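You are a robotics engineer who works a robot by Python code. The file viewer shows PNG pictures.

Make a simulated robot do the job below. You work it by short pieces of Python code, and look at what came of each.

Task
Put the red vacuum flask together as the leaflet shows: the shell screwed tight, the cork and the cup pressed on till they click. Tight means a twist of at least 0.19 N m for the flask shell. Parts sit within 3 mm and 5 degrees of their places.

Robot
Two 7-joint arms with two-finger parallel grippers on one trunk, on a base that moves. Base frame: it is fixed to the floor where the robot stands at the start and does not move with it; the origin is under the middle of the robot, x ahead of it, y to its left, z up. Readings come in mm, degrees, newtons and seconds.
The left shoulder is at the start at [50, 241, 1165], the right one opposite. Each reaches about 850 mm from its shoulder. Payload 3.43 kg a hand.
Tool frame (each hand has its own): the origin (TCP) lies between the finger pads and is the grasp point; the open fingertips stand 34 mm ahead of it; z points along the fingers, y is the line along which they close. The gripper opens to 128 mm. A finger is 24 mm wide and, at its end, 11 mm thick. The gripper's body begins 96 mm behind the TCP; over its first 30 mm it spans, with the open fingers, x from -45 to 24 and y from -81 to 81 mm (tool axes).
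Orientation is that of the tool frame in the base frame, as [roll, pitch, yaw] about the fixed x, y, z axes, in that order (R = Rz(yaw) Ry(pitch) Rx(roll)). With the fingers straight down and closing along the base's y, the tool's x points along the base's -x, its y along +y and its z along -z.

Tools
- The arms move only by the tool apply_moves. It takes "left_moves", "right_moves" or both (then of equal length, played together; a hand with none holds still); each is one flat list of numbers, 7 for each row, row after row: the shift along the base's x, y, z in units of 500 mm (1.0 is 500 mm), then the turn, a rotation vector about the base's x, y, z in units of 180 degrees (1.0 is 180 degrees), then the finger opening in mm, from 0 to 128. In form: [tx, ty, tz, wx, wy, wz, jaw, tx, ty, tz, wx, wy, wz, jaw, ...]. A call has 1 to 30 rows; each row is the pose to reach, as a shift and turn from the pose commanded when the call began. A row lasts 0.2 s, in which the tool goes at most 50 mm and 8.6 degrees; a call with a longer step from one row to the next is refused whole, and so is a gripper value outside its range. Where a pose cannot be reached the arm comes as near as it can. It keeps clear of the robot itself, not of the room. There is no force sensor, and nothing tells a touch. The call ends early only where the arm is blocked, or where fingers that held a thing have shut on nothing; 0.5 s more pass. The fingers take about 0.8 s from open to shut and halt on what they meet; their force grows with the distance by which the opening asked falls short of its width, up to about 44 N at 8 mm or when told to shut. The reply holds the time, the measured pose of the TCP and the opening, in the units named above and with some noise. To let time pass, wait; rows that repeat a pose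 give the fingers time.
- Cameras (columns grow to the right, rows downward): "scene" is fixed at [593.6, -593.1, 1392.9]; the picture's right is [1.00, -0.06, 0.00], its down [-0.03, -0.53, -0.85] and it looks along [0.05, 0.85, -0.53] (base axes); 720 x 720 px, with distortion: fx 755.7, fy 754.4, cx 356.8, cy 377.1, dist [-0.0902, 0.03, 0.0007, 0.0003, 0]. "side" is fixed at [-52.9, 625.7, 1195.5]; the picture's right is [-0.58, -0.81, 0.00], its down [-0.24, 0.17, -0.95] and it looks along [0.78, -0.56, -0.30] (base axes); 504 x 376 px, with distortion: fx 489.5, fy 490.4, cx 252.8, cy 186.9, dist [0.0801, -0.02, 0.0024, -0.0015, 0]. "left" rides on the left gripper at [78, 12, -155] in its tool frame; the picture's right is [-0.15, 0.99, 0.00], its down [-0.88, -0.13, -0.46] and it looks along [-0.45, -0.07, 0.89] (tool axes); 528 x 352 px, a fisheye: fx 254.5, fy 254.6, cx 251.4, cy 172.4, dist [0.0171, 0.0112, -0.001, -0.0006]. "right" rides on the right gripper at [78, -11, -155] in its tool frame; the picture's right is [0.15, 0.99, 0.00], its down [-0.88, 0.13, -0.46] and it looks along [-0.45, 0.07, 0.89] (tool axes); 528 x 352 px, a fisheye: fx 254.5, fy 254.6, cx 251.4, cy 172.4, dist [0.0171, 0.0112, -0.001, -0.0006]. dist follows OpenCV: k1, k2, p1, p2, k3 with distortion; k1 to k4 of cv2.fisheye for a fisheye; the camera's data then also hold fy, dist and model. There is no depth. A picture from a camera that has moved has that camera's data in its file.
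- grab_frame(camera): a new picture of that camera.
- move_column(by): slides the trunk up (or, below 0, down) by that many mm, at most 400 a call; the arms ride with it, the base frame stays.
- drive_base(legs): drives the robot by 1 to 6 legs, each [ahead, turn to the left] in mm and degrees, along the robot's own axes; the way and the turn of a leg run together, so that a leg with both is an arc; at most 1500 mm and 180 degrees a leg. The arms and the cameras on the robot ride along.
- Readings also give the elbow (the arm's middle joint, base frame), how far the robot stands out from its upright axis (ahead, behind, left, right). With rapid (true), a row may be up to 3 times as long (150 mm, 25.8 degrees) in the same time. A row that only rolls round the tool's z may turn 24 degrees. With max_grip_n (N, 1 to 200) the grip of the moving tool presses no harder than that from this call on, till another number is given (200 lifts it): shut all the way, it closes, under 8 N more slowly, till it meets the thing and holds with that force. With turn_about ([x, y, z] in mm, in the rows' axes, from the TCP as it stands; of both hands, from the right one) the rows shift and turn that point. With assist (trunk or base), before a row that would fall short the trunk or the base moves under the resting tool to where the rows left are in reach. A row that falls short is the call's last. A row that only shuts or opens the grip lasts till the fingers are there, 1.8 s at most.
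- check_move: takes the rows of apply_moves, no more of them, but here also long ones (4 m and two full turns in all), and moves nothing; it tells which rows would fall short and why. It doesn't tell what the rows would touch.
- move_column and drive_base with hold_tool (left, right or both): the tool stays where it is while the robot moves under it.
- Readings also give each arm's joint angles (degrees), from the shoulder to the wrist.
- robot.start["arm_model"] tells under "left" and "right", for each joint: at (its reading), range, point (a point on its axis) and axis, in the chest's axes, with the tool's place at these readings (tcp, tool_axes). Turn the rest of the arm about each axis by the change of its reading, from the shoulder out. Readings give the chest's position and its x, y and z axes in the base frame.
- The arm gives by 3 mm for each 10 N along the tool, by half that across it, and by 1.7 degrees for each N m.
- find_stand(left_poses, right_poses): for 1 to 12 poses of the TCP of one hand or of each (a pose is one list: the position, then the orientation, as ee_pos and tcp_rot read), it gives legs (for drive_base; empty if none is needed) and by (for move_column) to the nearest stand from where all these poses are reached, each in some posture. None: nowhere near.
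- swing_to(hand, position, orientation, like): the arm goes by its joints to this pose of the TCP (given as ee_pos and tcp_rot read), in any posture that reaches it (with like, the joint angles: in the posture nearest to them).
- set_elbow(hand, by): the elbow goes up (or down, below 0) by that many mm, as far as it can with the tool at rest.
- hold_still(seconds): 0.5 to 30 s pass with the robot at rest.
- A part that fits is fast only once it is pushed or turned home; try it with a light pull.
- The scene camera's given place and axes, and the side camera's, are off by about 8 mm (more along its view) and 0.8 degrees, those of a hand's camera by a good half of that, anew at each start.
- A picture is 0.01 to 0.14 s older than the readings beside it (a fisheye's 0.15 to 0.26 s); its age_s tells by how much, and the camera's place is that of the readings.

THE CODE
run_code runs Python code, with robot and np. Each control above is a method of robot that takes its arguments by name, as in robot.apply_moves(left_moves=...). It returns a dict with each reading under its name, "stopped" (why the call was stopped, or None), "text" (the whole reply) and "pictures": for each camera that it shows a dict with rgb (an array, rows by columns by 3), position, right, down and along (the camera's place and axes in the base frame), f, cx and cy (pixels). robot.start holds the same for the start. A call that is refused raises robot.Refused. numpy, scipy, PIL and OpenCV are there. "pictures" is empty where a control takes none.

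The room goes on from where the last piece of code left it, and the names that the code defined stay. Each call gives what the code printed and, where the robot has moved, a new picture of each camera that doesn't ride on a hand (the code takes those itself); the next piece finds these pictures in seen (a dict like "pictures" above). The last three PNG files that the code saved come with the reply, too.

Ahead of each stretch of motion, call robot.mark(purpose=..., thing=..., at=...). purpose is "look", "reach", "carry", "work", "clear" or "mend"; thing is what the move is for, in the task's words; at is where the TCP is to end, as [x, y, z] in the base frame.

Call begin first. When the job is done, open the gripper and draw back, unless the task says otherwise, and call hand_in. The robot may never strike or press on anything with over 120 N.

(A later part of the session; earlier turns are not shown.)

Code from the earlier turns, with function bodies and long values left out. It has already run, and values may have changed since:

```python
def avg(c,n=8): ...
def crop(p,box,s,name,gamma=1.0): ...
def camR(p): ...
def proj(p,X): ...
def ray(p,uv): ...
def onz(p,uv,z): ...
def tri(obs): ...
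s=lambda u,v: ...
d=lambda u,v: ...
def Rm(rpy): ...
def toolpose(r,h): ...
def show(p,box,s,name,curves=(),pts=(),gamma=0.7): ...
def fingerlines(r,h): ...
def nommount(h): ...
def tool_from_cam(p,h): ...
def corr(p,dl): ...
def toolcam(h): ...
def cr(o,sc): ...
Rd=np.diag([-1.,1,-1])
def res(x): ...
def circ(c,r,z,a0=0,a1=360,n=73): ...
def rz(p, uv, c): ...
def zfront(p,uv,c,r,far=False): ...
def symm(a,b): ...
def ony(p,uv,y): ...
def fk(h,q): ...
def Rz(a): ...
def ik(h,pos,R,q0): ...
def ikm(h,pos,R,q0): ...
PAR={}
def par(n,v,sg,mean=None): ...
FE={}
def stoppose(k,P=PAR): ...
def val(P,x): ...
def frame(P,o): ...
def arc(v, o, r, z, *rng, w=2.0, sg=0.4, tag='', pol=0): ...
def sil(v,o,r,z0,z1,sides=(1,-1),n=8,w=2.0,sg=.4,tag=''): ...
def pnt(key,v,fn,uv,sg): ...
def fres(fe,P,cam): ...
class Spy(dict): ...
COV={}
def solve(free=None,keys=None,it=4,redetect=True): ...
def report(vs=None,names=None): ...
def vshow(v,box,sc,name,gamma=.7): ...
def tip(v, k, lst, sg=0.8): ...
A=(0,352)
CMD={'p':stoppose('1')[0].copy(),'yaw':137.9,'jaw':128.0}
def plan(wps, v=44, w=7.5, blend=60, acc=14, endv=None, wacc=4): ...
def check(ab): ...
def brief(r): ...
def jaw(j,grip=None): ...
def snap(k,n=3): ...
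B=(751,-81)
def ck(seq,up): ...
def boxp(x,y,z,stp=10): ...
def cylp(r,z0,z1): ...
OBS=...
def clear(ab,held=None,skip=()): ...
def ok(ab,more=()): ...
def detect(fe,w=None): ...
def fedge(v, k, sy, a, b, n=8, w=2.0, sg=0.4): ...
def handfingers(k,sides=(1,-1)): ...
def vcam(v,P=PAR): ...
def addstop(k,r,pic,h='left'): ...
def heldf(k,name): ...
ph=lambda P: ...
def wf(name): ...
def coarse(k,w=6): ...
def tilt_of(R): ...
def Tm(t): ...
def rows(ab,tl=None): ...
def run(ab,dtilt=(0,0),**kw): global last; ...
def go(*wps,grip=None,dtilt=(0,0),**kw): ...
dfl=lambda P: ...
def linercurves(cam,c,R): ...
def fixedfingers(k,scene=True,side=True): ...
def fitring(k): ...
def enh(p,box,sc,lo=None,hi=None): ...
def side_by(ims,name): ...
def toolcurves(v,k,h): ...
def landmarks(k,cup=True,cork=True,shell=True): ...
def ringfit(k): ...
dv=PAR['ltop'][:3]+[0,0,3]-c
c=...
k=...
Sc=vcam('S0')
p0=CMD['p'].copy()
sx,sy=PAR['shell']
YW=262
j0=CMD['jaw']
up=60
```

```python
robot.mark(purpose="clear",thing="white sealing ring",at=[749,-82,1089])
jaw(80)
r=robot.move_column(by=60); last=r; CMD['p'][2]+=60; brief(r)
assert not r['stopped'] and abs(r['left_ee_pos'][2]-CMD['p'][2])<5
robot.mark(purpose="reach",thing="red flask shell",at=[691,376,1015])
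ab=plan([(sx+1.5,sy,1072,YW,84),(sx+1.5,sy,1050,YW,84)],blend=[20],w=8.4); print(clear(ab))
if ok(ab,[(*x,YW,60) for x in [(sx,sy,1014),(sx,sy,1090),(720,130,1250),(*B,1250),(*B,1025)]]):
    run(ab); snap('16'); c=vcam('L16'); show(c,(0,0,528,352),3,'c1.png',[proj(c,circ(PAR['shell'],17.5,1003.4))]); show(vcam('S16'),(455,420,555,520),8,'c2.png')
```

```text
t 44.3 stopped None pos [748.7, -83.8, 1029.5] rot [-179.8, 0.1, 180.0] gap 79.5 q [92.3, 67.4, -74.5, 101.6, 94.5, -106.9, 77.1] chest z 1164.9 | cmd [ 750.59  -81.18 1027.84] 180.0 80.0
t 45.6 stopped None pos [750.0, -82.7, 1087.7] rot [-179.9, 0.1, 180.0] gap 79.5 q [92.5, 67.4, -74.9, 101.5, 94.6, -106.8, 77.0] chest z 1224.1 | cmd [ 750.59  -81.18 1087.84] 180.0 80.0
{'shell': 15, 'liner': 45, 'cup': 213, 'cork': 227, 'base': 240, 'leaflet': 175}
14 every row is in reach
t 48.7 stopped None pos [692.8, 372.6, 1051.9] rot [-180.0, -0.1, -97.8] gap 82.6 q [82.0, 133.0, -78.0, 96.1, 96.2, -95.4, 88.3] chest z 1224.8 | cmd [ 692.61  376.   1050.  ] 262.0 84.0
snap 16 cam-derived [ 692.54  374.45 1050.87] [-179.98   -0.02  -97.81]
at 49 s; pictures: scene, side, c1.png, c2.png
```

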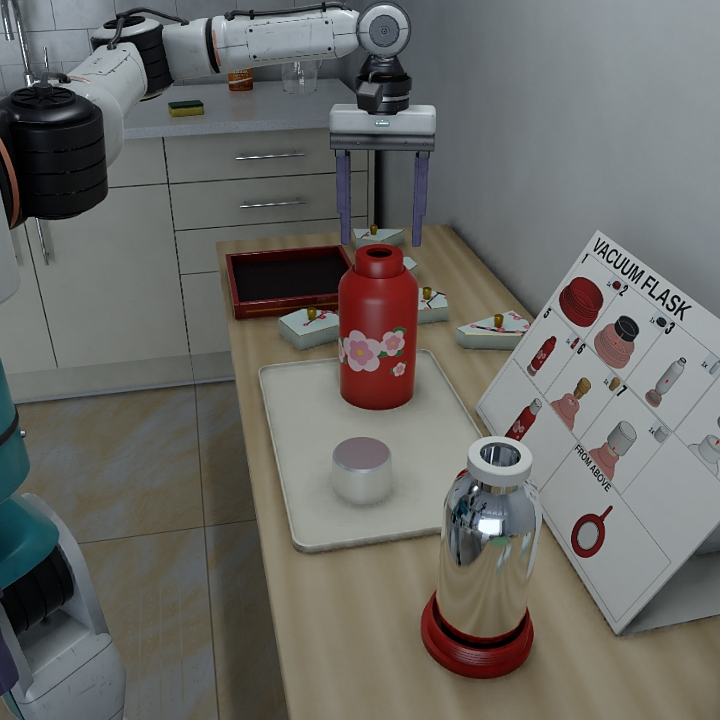

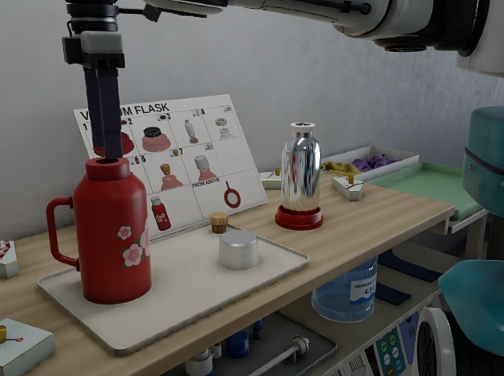

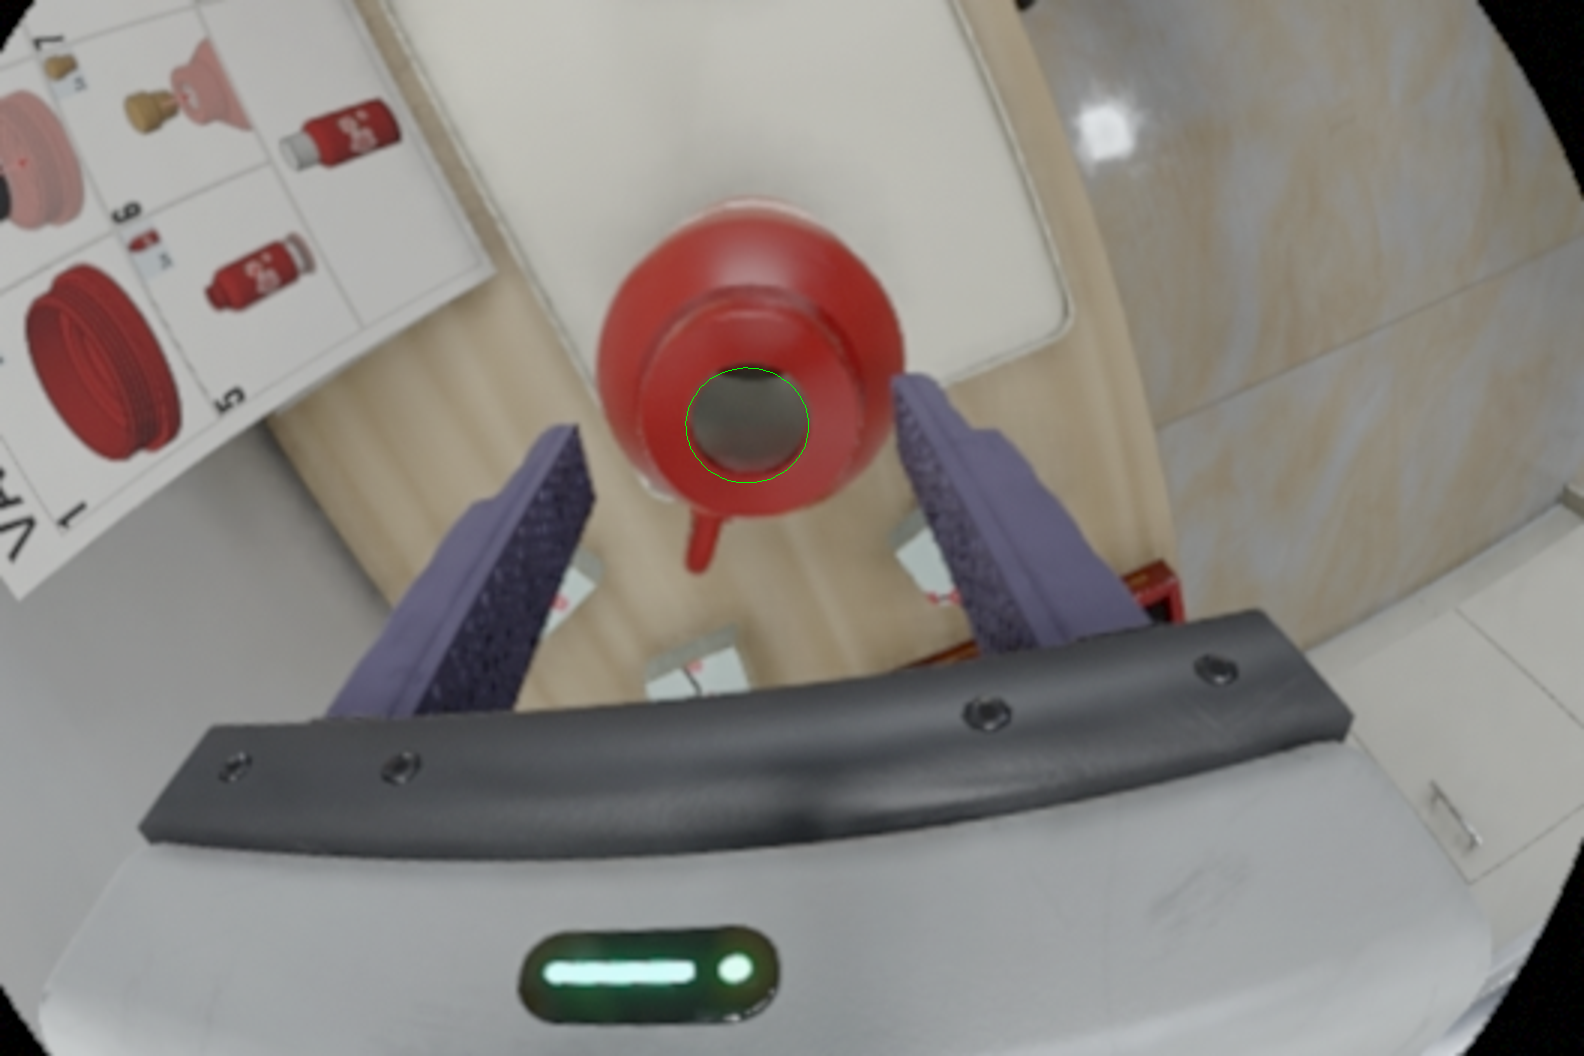

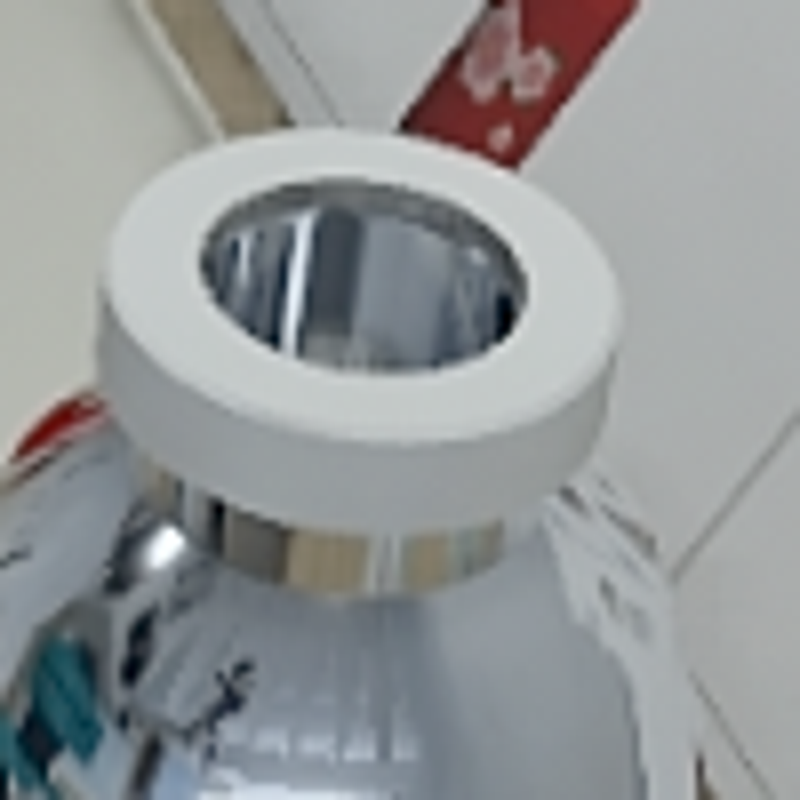

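```python
k='16'
par('ring2',[751.4,-82.7,1005.3,0,0],[3,3,3,3,3]); arc('S16',wf('ring2'),'g_ri',0,A,pol=1); arc('S16',wf('ring2'),'g_r',0,A); arc('D16',wf('ring2'),'g_ri',0,A,pol=1,w=1.5,sg=.7)
par('s_zsh',950,5)
handfingers(k); arc('L16','shell','s_ri','s_zt',(-90,90),w=3); arc('L16','shell','s_rn','s_zt',(140,195),w=3); arc('L16','shell','s_r','s_zsh',(45,110),(250,315),w=4,sg=.8)
for sy in(1,-1): fedge('S16',k,sy,(1,0,None),(1,1,None),n=4,w=2.5)
fedge('S16',k,1,(1,0,None),(1,0,-70),w=2.5,sg=.8); fedge('S16',k,-1,(-1,0,None),(-1,0,-70),w=2.5,sg=.8)
solve(it=6); report(['L16','S16','D16'],['st_16','ring2','shell','s_zt','s_zsh','base','cam_left','ltop','b_zt','b_zf','ztray']); t,R=stoppose(k); print(t,tilt_of(R))
vshow('L16',(170,50,330,220),6,'c1.png'); vshow('S16',(320,100,450,300),5,'c2.png')
```

```text
('S16', 'held', 'g_ri', '', '') 45 / 45 mean -0.20 rms 0.43
('S16', 'held', 'g_r', '', '') 45 / 45 mean 0.15 rms 0.43
('D16', 'held', 'g_ri', '', '') 45 / 45 mean 0.11 rms 0.22
('L16', 'fin', 1, (1, 0, None), (-1, 0, None)) 6 / 6 mean -0.20 rms 0.23
('L16', 'fin', 1, (-1, 0, None), (-1, 0, -20)) 8 / 8 mean 0.05 rms 0.10
('L16', 'fin', -1, (1, 0, None), (-1, 0, None)) 6 / 6 mean -0.13 rms 0.15
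('L16', 'fin', -1, (-1, 0, None), (-1, 0, -20)) 8 / 8 mean 0.00 rms 0.12
('L16', 'shell', 's_ri', 's_zt', '') 23 / 23 mean 0.02 rms 0.15
('L16', 'shell', 's_rn', 's_zt', '') 7 / 7 mean -0.10 rms 0.79
('L16', 'shell', 's_r', 's_zsh', '') 17 / 18 mean 0.56 rms 1.10
('S16', 'fin', 1, (1, 0, None), (1, 1, None)) 4 / 4 mean -0.16 rms 0.44
('S16', 'fin', -1, (1, 0, None), (1, 1, None)) 4 / 4 mean -0.09 rms 0.15
('S16', 'fin', 1, (1, 0, None), (1, 0, -70)) 8 / 8 mean -1.90 rms 1.90
('S16', 'fin', -1, (-1, 0, None), (-1, 0, -70)) 8 / 8 mean 0.88 rms 0.90
st_16 [ 0.79  0.72  1.08 -0.07  0.07  0.05] ±0.54; ring2 [ 751.51  -83.63 1006.06    0.47   -0.05] ±0.65; shell [690.94 375.74] ±0.42; s_zt [1003.42] ±0.48; s_zsh [946.7] ±1.96; base [751.54 -80.86] ±0.38; cam_left [ 4.52  5.57  0.98  0.06  0.04 -0.29] ±0.49; ltop [ 751.34  -82.15 1001.93    0.17   -0.  ] ±0.52; b_zt [810.93] ±0.55; b_zf [790.81] ±1.09; ztray [783.47] ±0.52
[ 693.46  374.24 1052.47] [-0.13  0.07]
at 49 s; pictures: c1.png, c2.png
```

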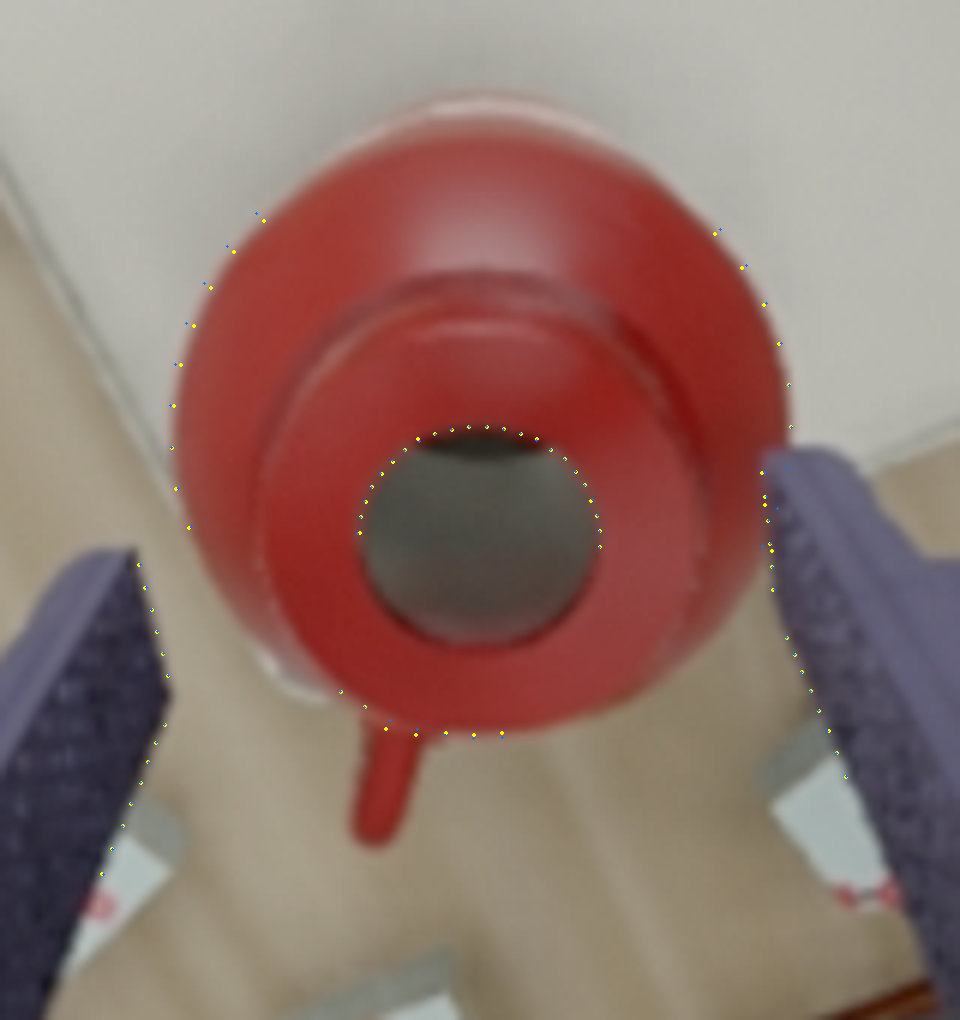

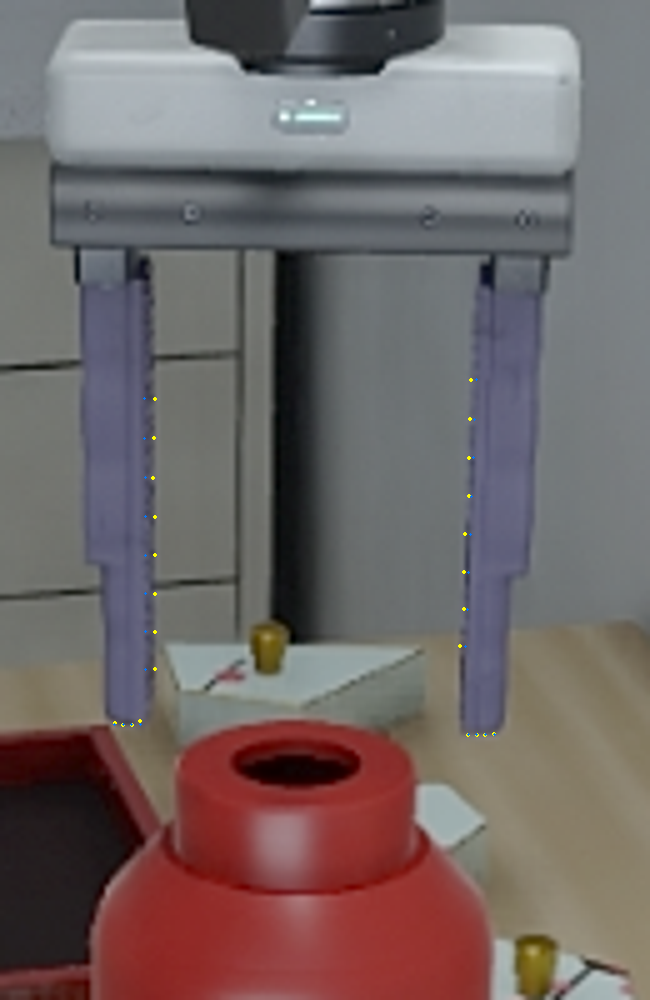

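```python
for q in [q for q in FE if q[0]=='L16' and q[3]=='s_zsh' or q[0]=='S16' and q[1]=='fin' and q[4][2]==-70]: del FE[q]
solve(it=3); t,R=stoppose('16'); dv=np.r_[PAR['shell'],1015.0]-t; print(dv)
go((*(CMD['p']+dv*[.85,.85,1]),YW,76),acc=8,endv=4)
snap('17'); k='17'; handfingers(k); arc('L17','shell','s_ri','s_zt',(-90,90),w=4); arc('L17','shell','s_rn','s_zt',(140,190),w=4)
for q in [q for q in FE if q[0]=='L17' and q[1]=='fin' and q[4][2] is None]: del FE[q]
solve(['st_17'],[q for q in FE if q[0]=='L17'],it=6); t,R=stoppose(k); e=R.T@(np.r_[PAR['shell'],PAR['s_zt']]-t); print('shell top in tool',e)
vshow('L17',(150,50,350,250),5,'c1.png'); show(vcam('S17'),(330,200,430,300),8,'c2.png')
```

```text
[ -2.53   1.69 -37.48]
t 50.5 stopped None pos [690.7, 375.6, 1014.5] rot [-179.7, 0.0, -98.0] gap 76.1 q [83.6, 133.8, -84.9, 97.4, 94.4, -89.7, 87.9] chest z 1224.8 | cmd [ 690.46  377.43 1012.52] 262.0 76.0
snap 17 cam-derived [ 690.4   376.14 1013.43] [-179.81    0.07  -98.01]
shell top in tool [0.6  0.2  9.66]
at 51 s; pictures: scene, side, c1.png, c2.png
```

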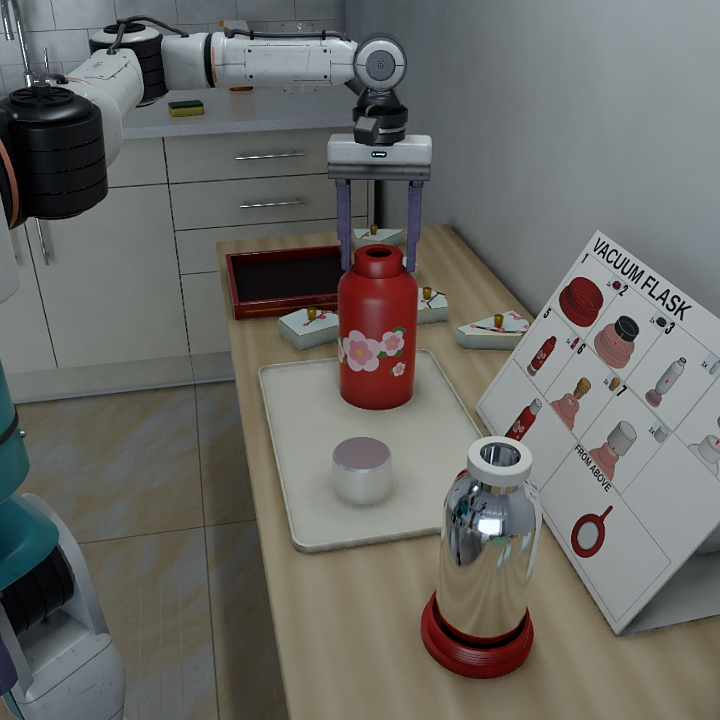

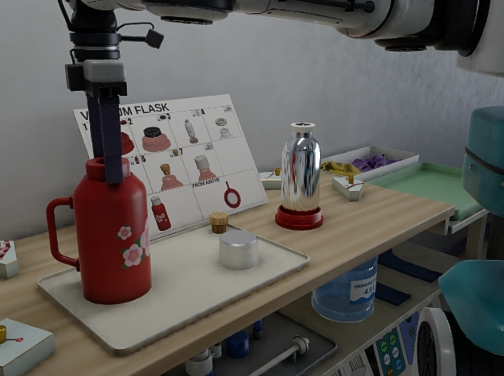

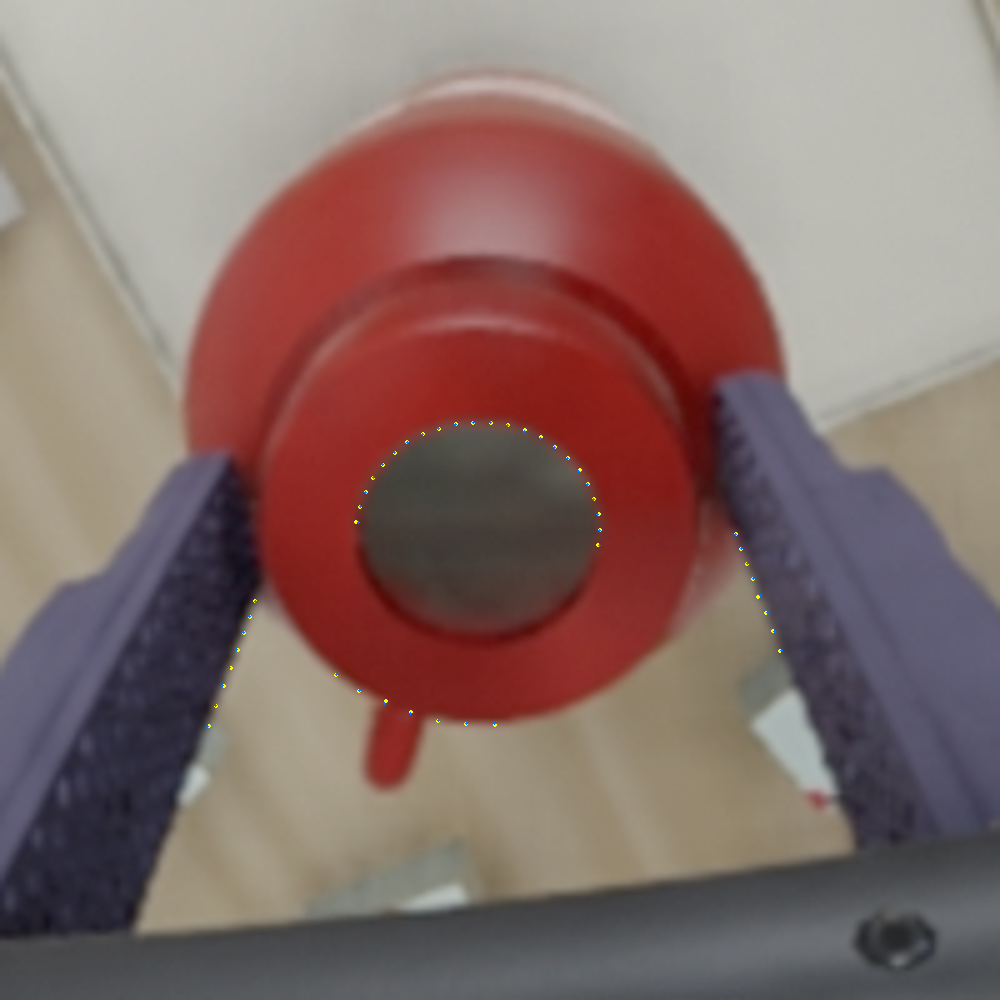

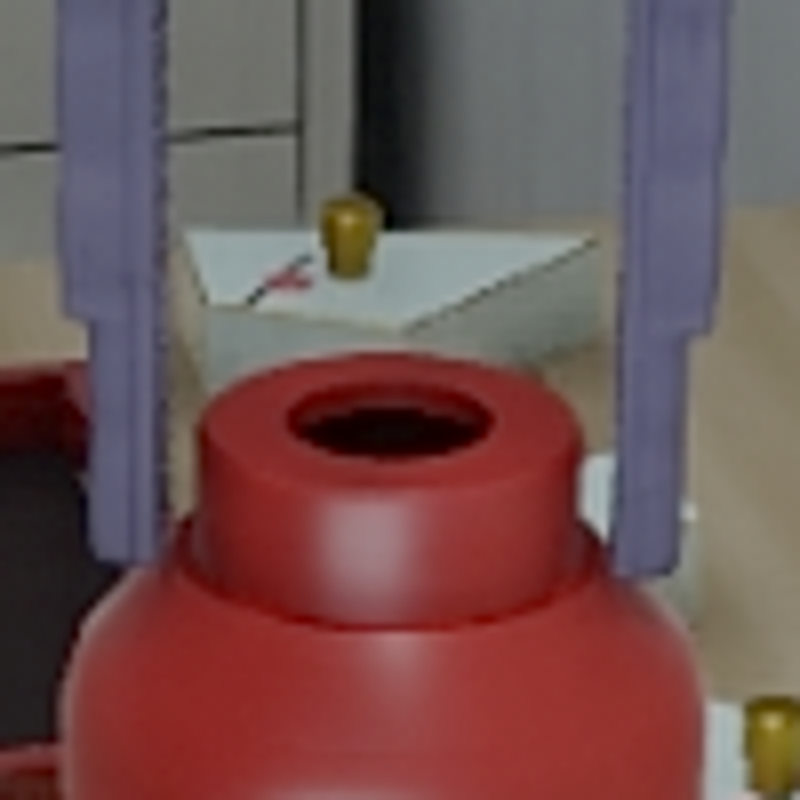

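```python
p=CMD['p']+[0,0,2.0]
run([[*p,YW,76],[*p,YW,0]],max_grip_n=35)
snap('18'); side_by([show(vcam('L17'),(150,50,350,250),4,None),show(vcam('L18'),(150,50,350,250),4,None)],'c1.png'); side_by([show(vcam('S17'),(320,200,440,420),5,None),show(vcam('S18'),(320,200,440,420),5,None)],'c2.png')
ha=np.array([.5,.866,0]); Rt=Rz(YW-180)@Rd
SH=np.r_[cylp(56,55,232),np.array([Rt.T@(ha*rr)+[0,0,z] for rr in(70,85,100) for z in(65,100,140,190)])]
p0=CMD['p']
ab=plan([(p0[0],p0[1],1090,YW,0),(722,130,1268,YW,0),(752,-81,1268,YW,0),(752,-81,1252,YW,0)],blend=[60,90,12],v=40,acc=10); print(clear(ab,SH,skip=['shell']))
ok(ab,[(752,-81,1040,YW,0),(752,-81,1030,YW-160,0),(752,-81,1020,YW-320,0)])
```

```text
t 51.6 stopped None pos [689.3, 376.1, 1014.0] rot [-179.7, 0.0, -98.0] gap 65.5 q [83.5, 133.8, -84.7, 97.2, 94.5, -89.9, 87.8] chest z 1224.7 | cmd [ 690.46  377.43 1014.52] 262.0 0.0
snap 18 cam-derived [ 690.07  376.66 1015.85] [-179.74    0.07  -97.93]
{'liner': 30, 'cup': 101, 'cork': 160, 'base': 210, 'leaflet': 60}
19 every row is in reach
at 52 s; pictures: scene, side, c1.png, c2.png
```

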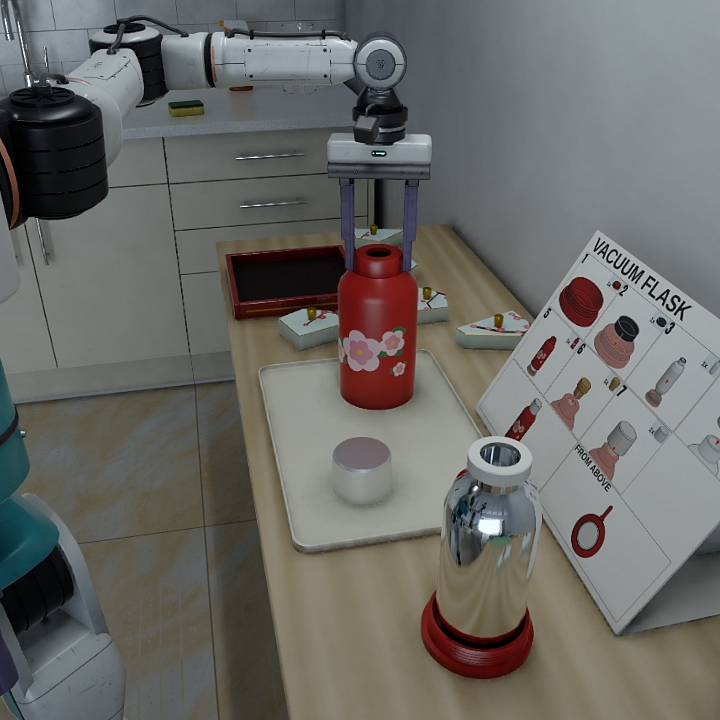

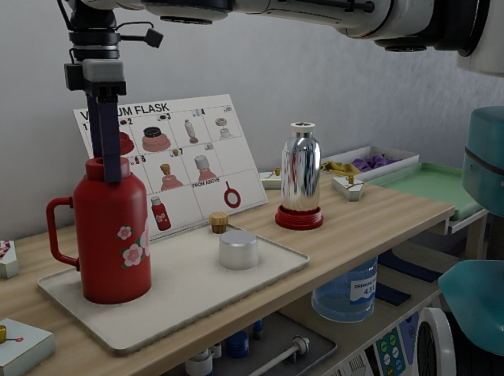

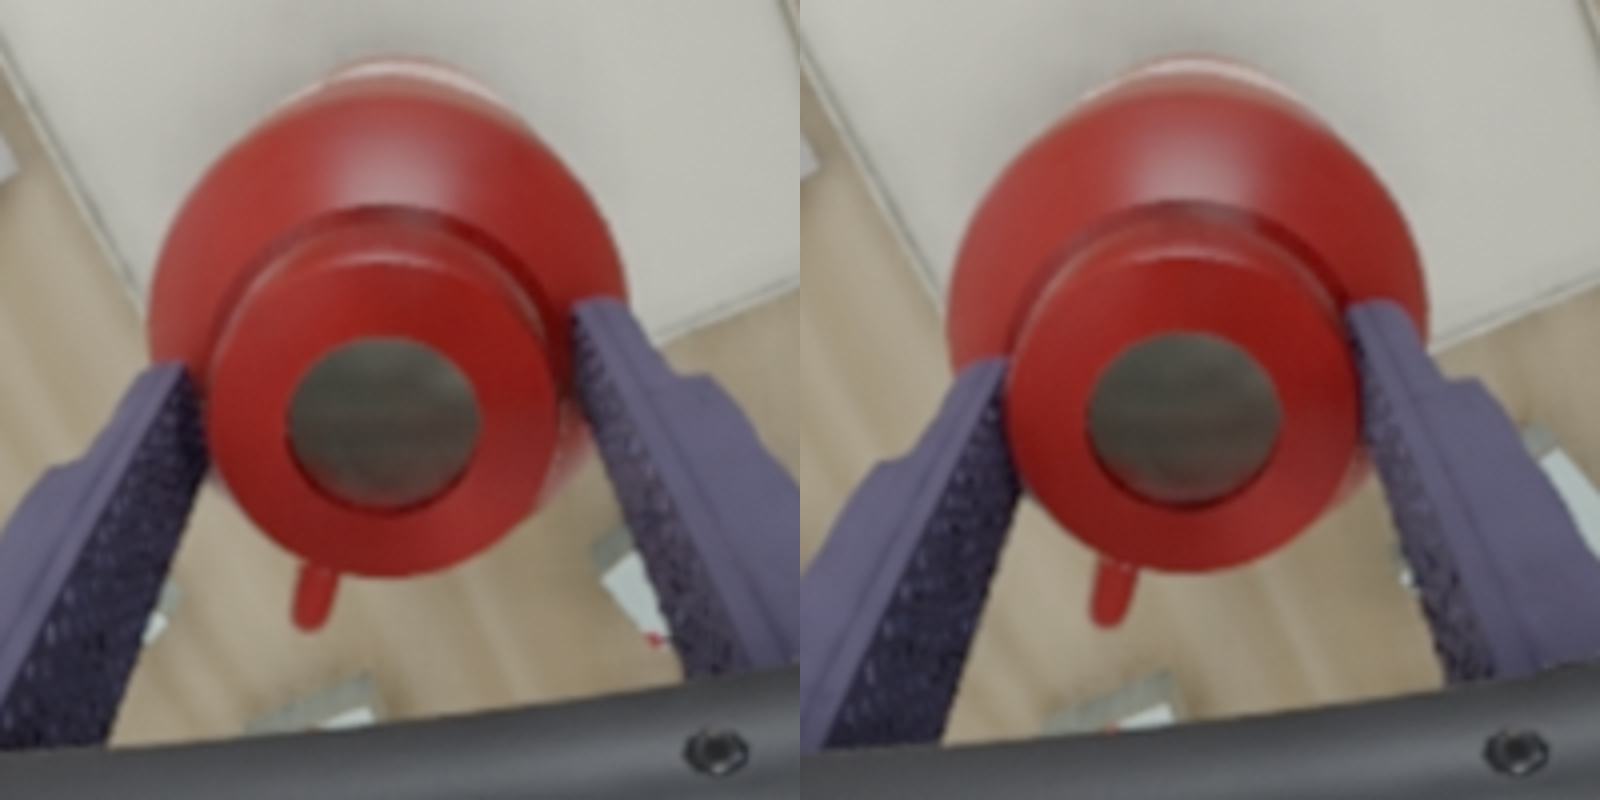

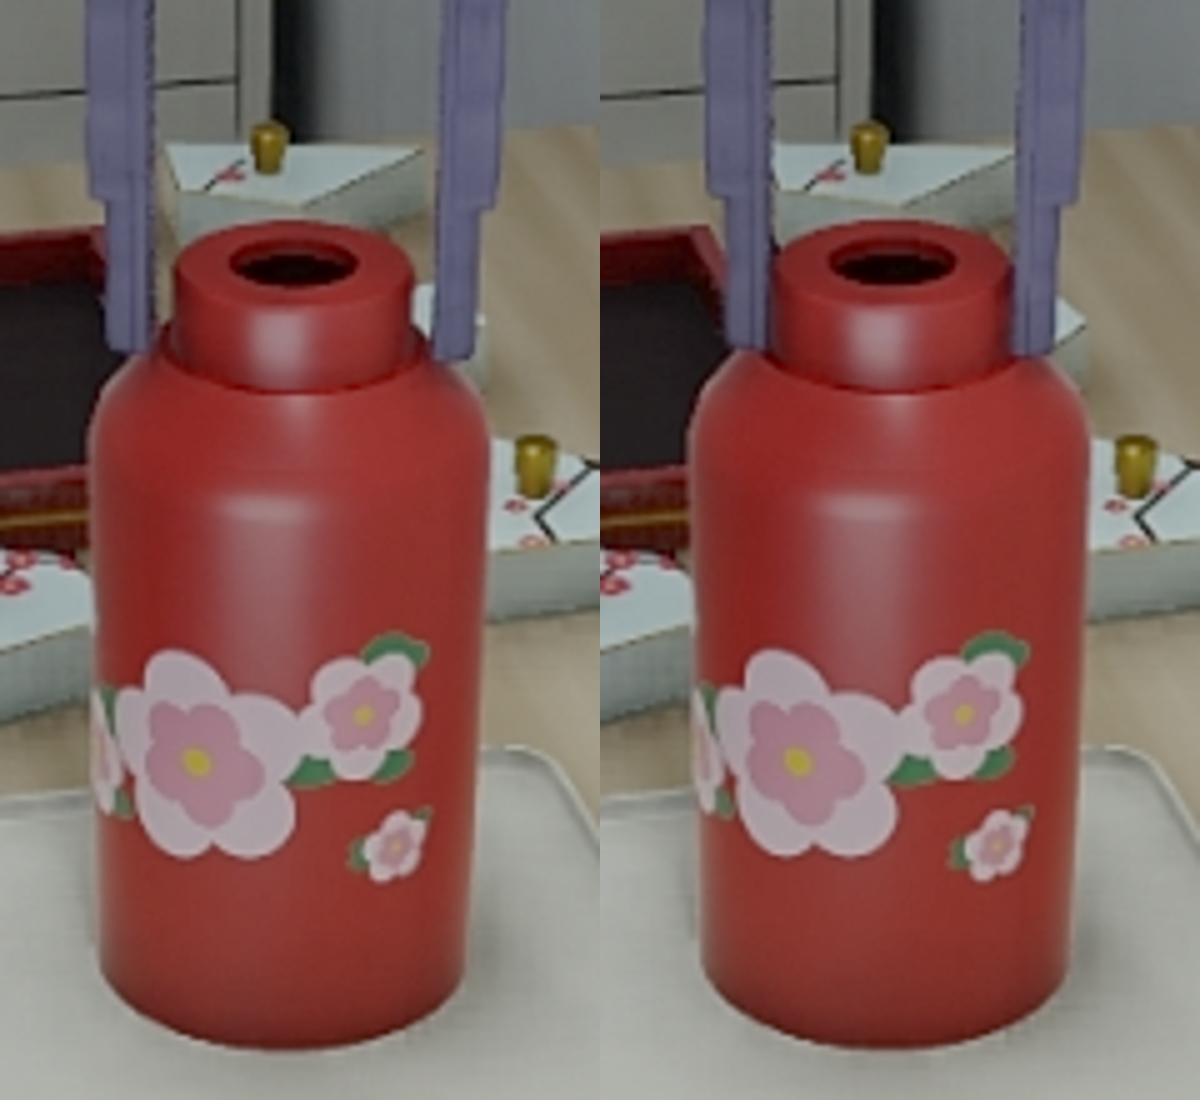

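```python
robot.mark(purpose="carry",thing="red flask shell over the liner onto the base",at=[752,-81,1038])
run(ab); snap('19')
show(vcam('L19'),(0,0,528,352),2,'c1.png')
```

```text
t 55.8 stopped None pos [748.8, -84.4, 1253.9] rot [-179.7, 0.0, -98.0] gap 65.5 q [-19.1, 138.2, 29.2, 82.9, 134.3, -96.1, 140.5] chest z 1224.4 | cmd [ 752.  -81. 1252.] 262.0 0.0
snap 19 cam-derived [ 747.49  -83.09 1254.55] [-179.87    0.02  -97.84]
at 56 s; pictures: scene, side, c1.png
```

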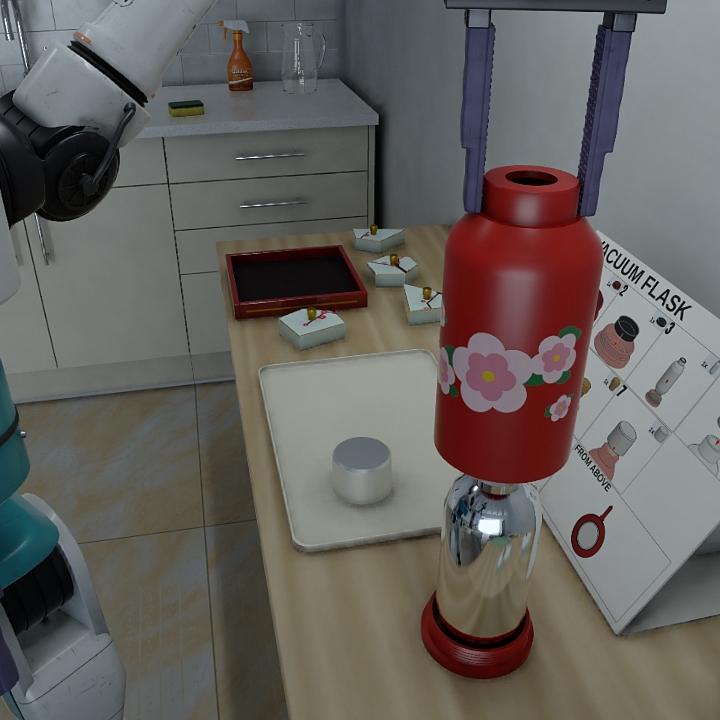

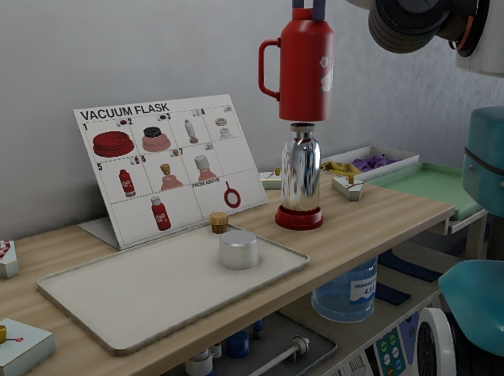

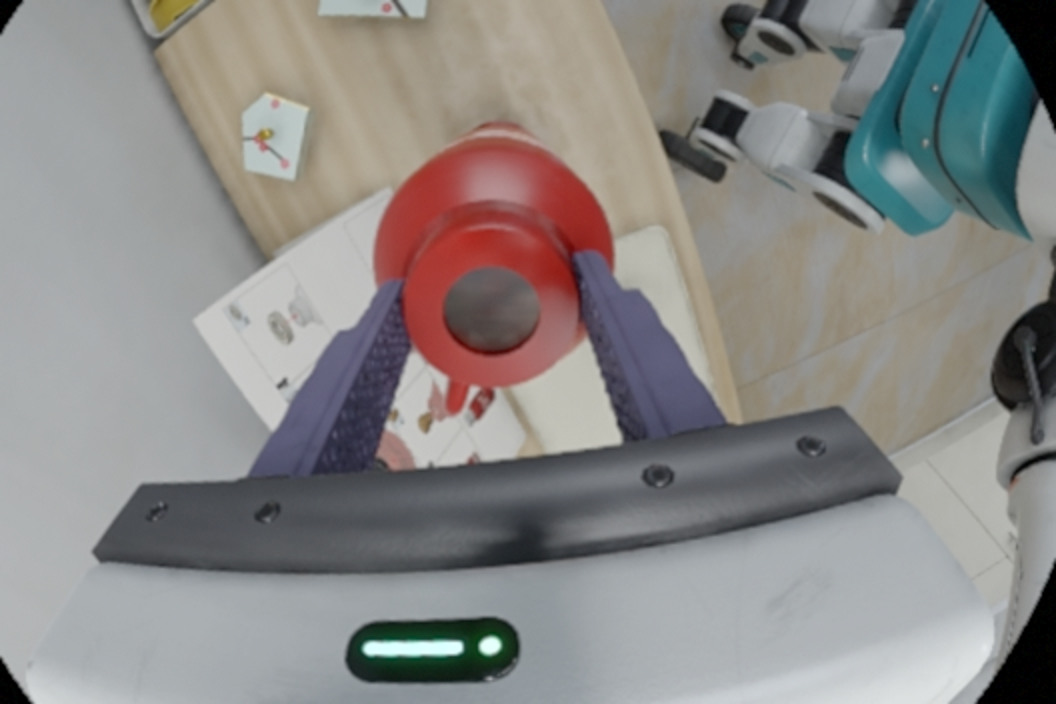

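```python
sH=lambda P:P['s_zt'][0]-P['ztray'][0]
def shellfit(k,bottom=True,init=None,top=True,zr=(10,160),ssides=(1,-1),dsides=(1,-1),pic=True):
    t,R=stoppose(k); n='sh'+k
    par(n,np.r_[t+R@[1,0,231],tilt_of(R)] if init is None else init,[6,6,6,2,2]); f=wf(n)
    for w in (6,3,2):
        if ssides: sil('S'+k,f,'s_r',*zr,ssides,n=14,w=w)
        if dsides: sil('D'+k,f,'s_r',*zr,dsides,n=14,w=min(w,3))
        if bottom: arc('S'+k,f,'s_r',0,(-70,70),w=w); arc('D'+k,f,'s_r',0,(-70,70),w=min(w,3))
        if top: arc('S'+k,f,'s_ri',sH,(-90,90),w=w); arc('S'+k,f,'s_rn',sH,(135,225),w=w)
        ks=[q for q in FE if q[0] in('S'+k,'D'+k) and q[1]=='held']; solve([n],ks,it=6)
    for q in ks: r=fres(FE[q],PAR,vcam(q[0])); print(q[0],q[2],q[3],len(r),'%.2f/%.2f'%(r.mean(),r.std()),end='; ')
    c,Rs=f(PAR); print('\nbottom',c,'top',c+Rs[:,2]*sH(PAR),'tilt',PAR[n][3:],'sd',COV[n])
    if pic:
        u=proj(vcam('S'+k),[c,c+[0,0,220]]); v=proj(vcam('D'+k),[c,c+[0,0,220]])
        side_by([vshow('S'+k,(400,int(u[1,1])-30,620,min(720,int(u[0,1])+90)),3,None),vshow('D'+k,(245,max(0,int(v[1,1])-15),350,int(v[0,1])+35),6,None)],'c1.png')
    return c,Rs
c,Rs=shellfit('19'); print(PAR['base'],PAR['ring2'],stoppose('19')[0])
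```

```text
S19 s_r sil 27 0.03/0.48; D19 s_r sil 26 0.07/0.70; S19 s_r  18 0.10/0.17; D19 s_r  17 -0.37/0.71; S19 s_ri  23 -0.08/0.24; S19 s_rn  12 0.03/0.12; 
bottom [ 750.5   -85.06 1021.94] top [ 749.24  -86.19 1241.87] tilt [ 0.29 -0.33] sd [0.14 0.21 0.11 0.11 0.06]
[751.51 -80.86] [ 751.49  -83.65 1006.08    0.46   -0.06] [ 748.15  -83.75 1254.23]
at 56 s; pictures: c1.png
```

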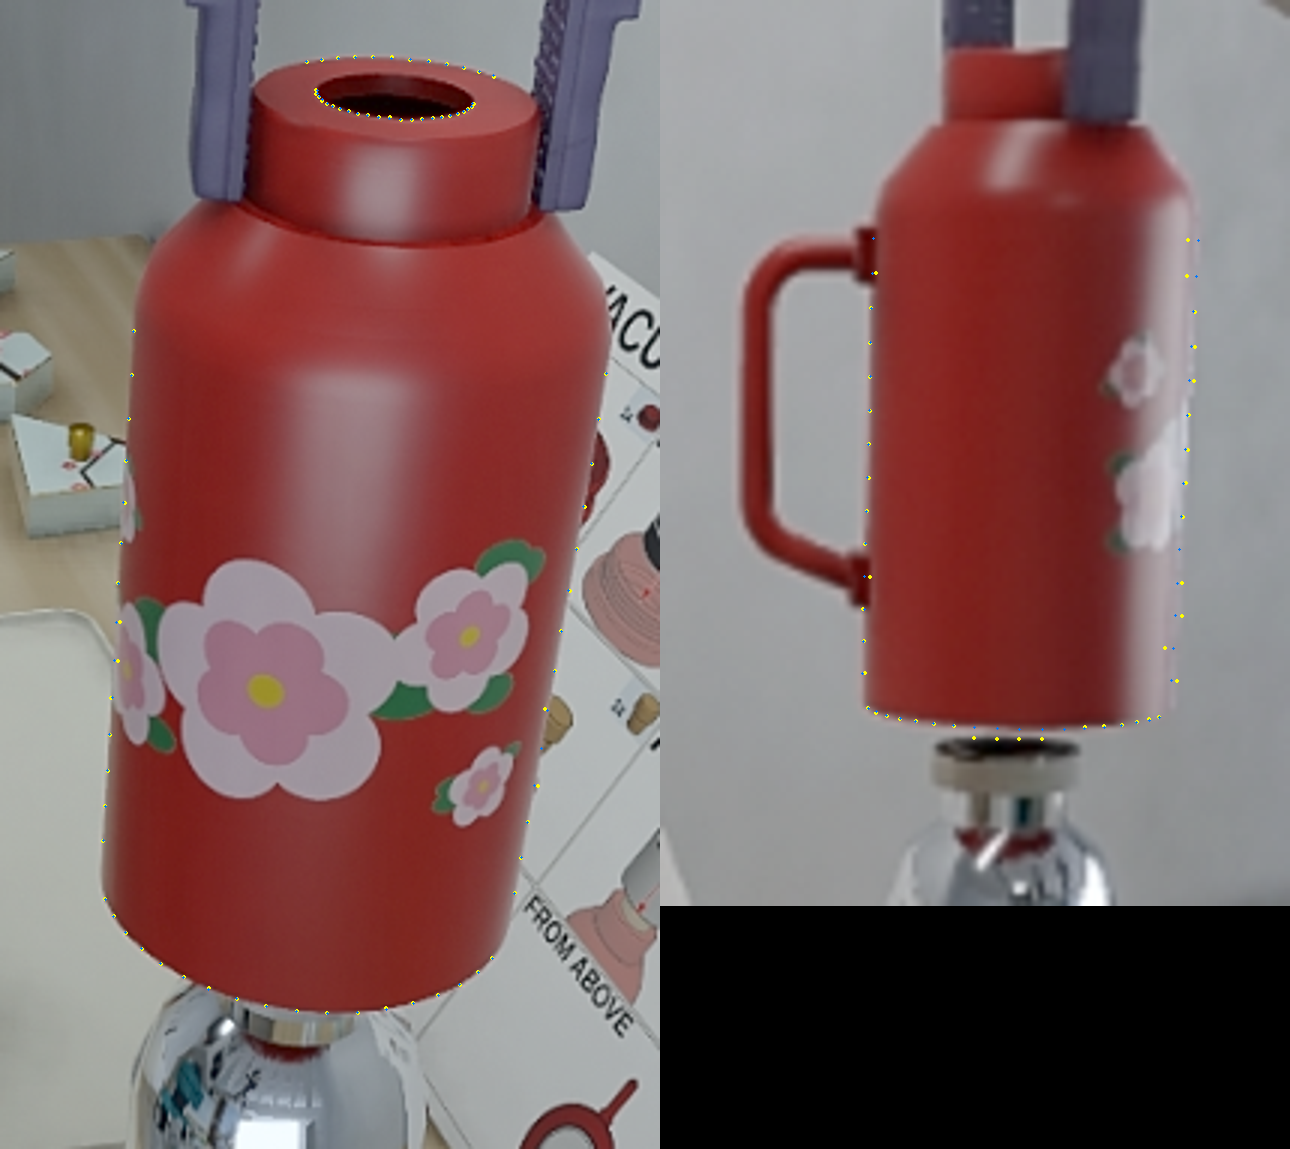

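```python
def align(k,c,Rs,target,gain=1.0,tg=0.8):
    t,R=stoppose(k); dt=-tilt_of(Rs)*tg; c2=t+Tm(dt)@(c-t); dv=np.array(target)-c2; dv[:2]*=gain; return dv,dt
dv,dt=align('19',c,Rs,[751.5,-82,826]); print(dv,dt); p=CMD['p']+dv
ab=plan([(p[0],p[1],CMD['p'][2]-35,YW,0),(*p,YW,0)],v=24,acc=7,endv=4,blend=15)
if ok(ab):
    run(ab,dtilt=dt); snap('20'); c,Rs=shellfit('20')
```

```text
[   2.07    4.02 -195.94] [-0.24  0.26]
13 every row is in reach
t 58.7 stopped None pos [754.2, -78.5, 1055.5] rot [179.8, -0.5, -98.0] gap 65.5 q [-29.7, 128.5, 19.9, 102.8, 120.9, -69.3, 147.9] chest z 1224.4 | cmd [ 754.07  -76.98 1056.06] 262.0 0.0
snap 20 cam-derived [ 751.81  -77.44 1055.66] [179.74  -0.44 -98.01]
S20 s_r sil 24 0.08/0.27; D20 s_r sil 25 0.35/0.47; S20 s_r  18 -0.16/0.44; D20 s_r  17 -0.29/0.57; S20 s_ri  23 -0.21/0.24; S20 s_rn  12 -0.14/0.10; 
bottom [751.84 -80.62 824.19] top [ 752.48  -79.43 1044.12] tilt [-0.31  0.17] sd [0.15 0.2  0.19 0.09 0.06]
at 59 s; pictures: scene, side, c1.png
```

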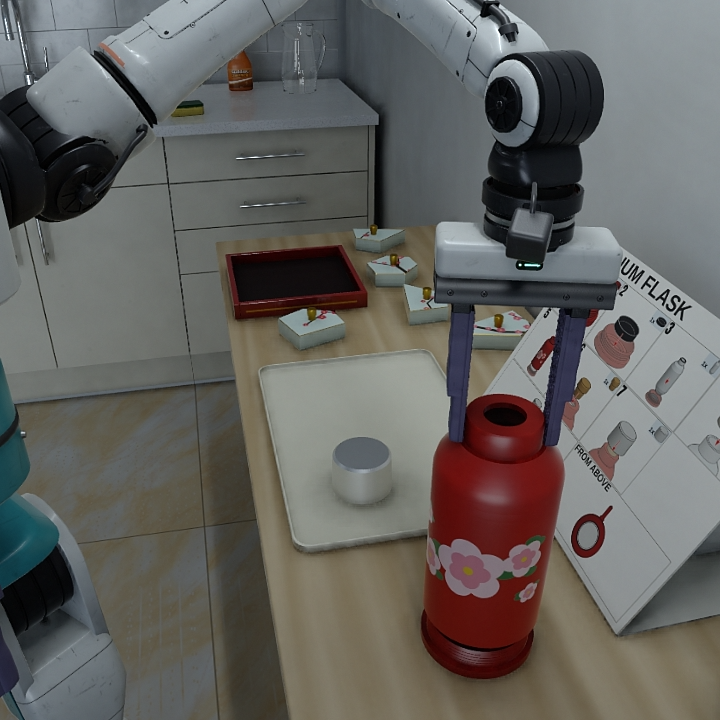

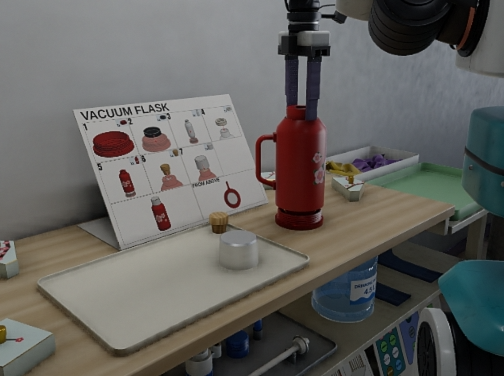

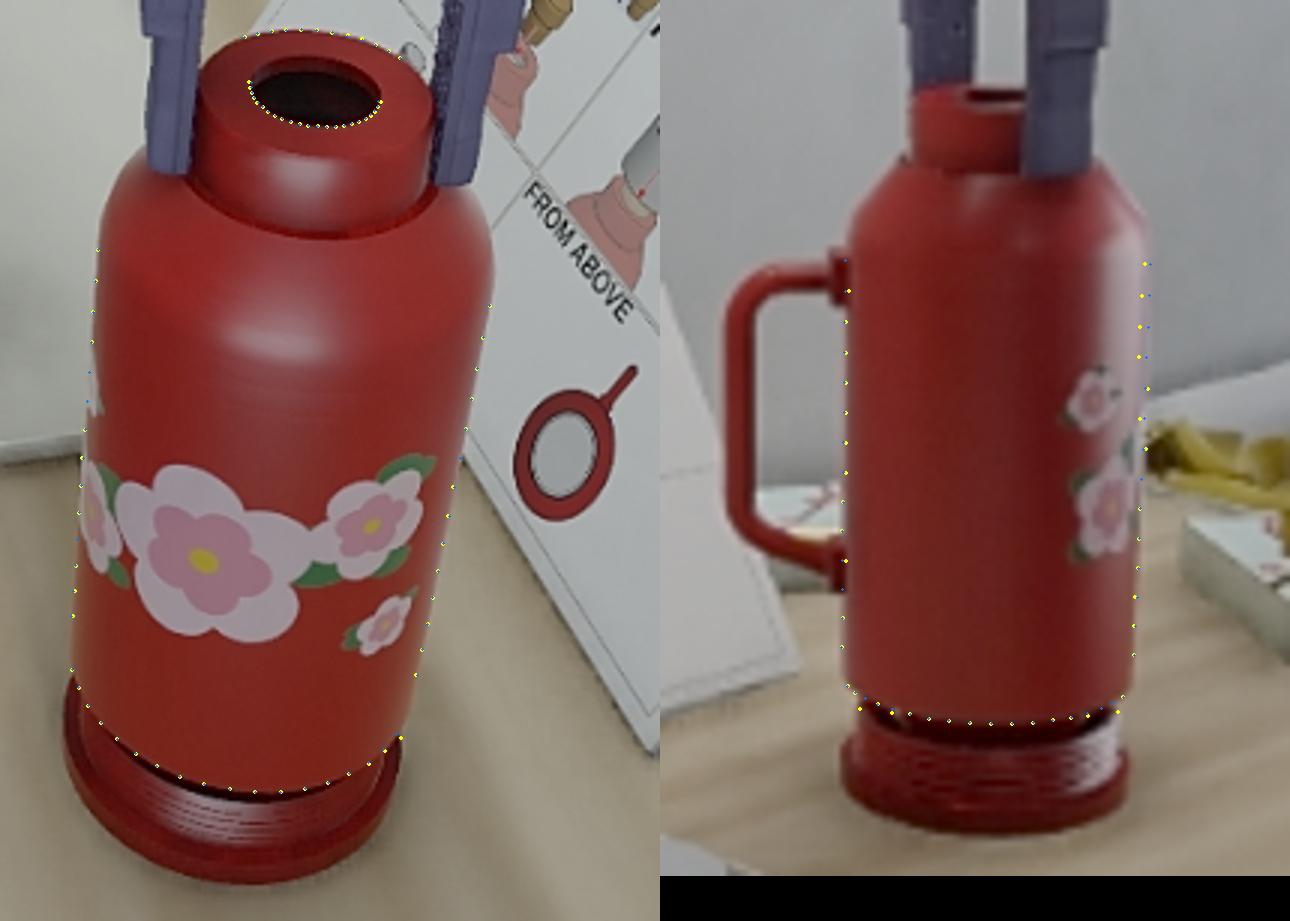

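```python
dv,dt=align('20',c,Rs,[751.5,-80.9,804],tg=1.2); print(dv,dt); p=CMD['p']+dv
run(plan([(p[0],p[1],CMD['p'][2]-6,YW,0),(*p,YW,0)],v=6,acc=3,endv=2,blend=3),dtilt=dt); snap('21'); c,Rs=shellfit('21',bottom=False)
show(vcam('S21'),(400,590,560,700),8,'c2.png',gamma=.5)
```

```text
[ -1.14  -1.78 -20.18] [ 0.37 -0.2 ]
t 60.1 stopped None pos [751.2, -81.3, 1037.4] rot [179.6, 0.1, -97.9] gap 65.5 q [-32.6, 129.2, 19.8, 103.2, 119.9, -66.6, 148.9] chest z 1224.4 | cmd [ 752.92  -78.77 1035.88] 262.0 0.0
snap 21 cam-derived [ 752.33  -80.2  1037.56] [179.73   0.01 -97.94]
S21 s_r sil 27 0.27/0.49; D21 s_r sil 26 0.29/0.61; S21 s_ri  23 -0.02/0.30; S21 s_rn  12 -0.01/0.14; 
bottom [751.13 -80.93 805.9 ] top [ 751.54  -82.7  1025.82] tilt [0.46 0.11] sd [0.22 0.44 0.36 0.19 0.09]
at 60 s; pictures: scene, side, c1.png, c2.png
```

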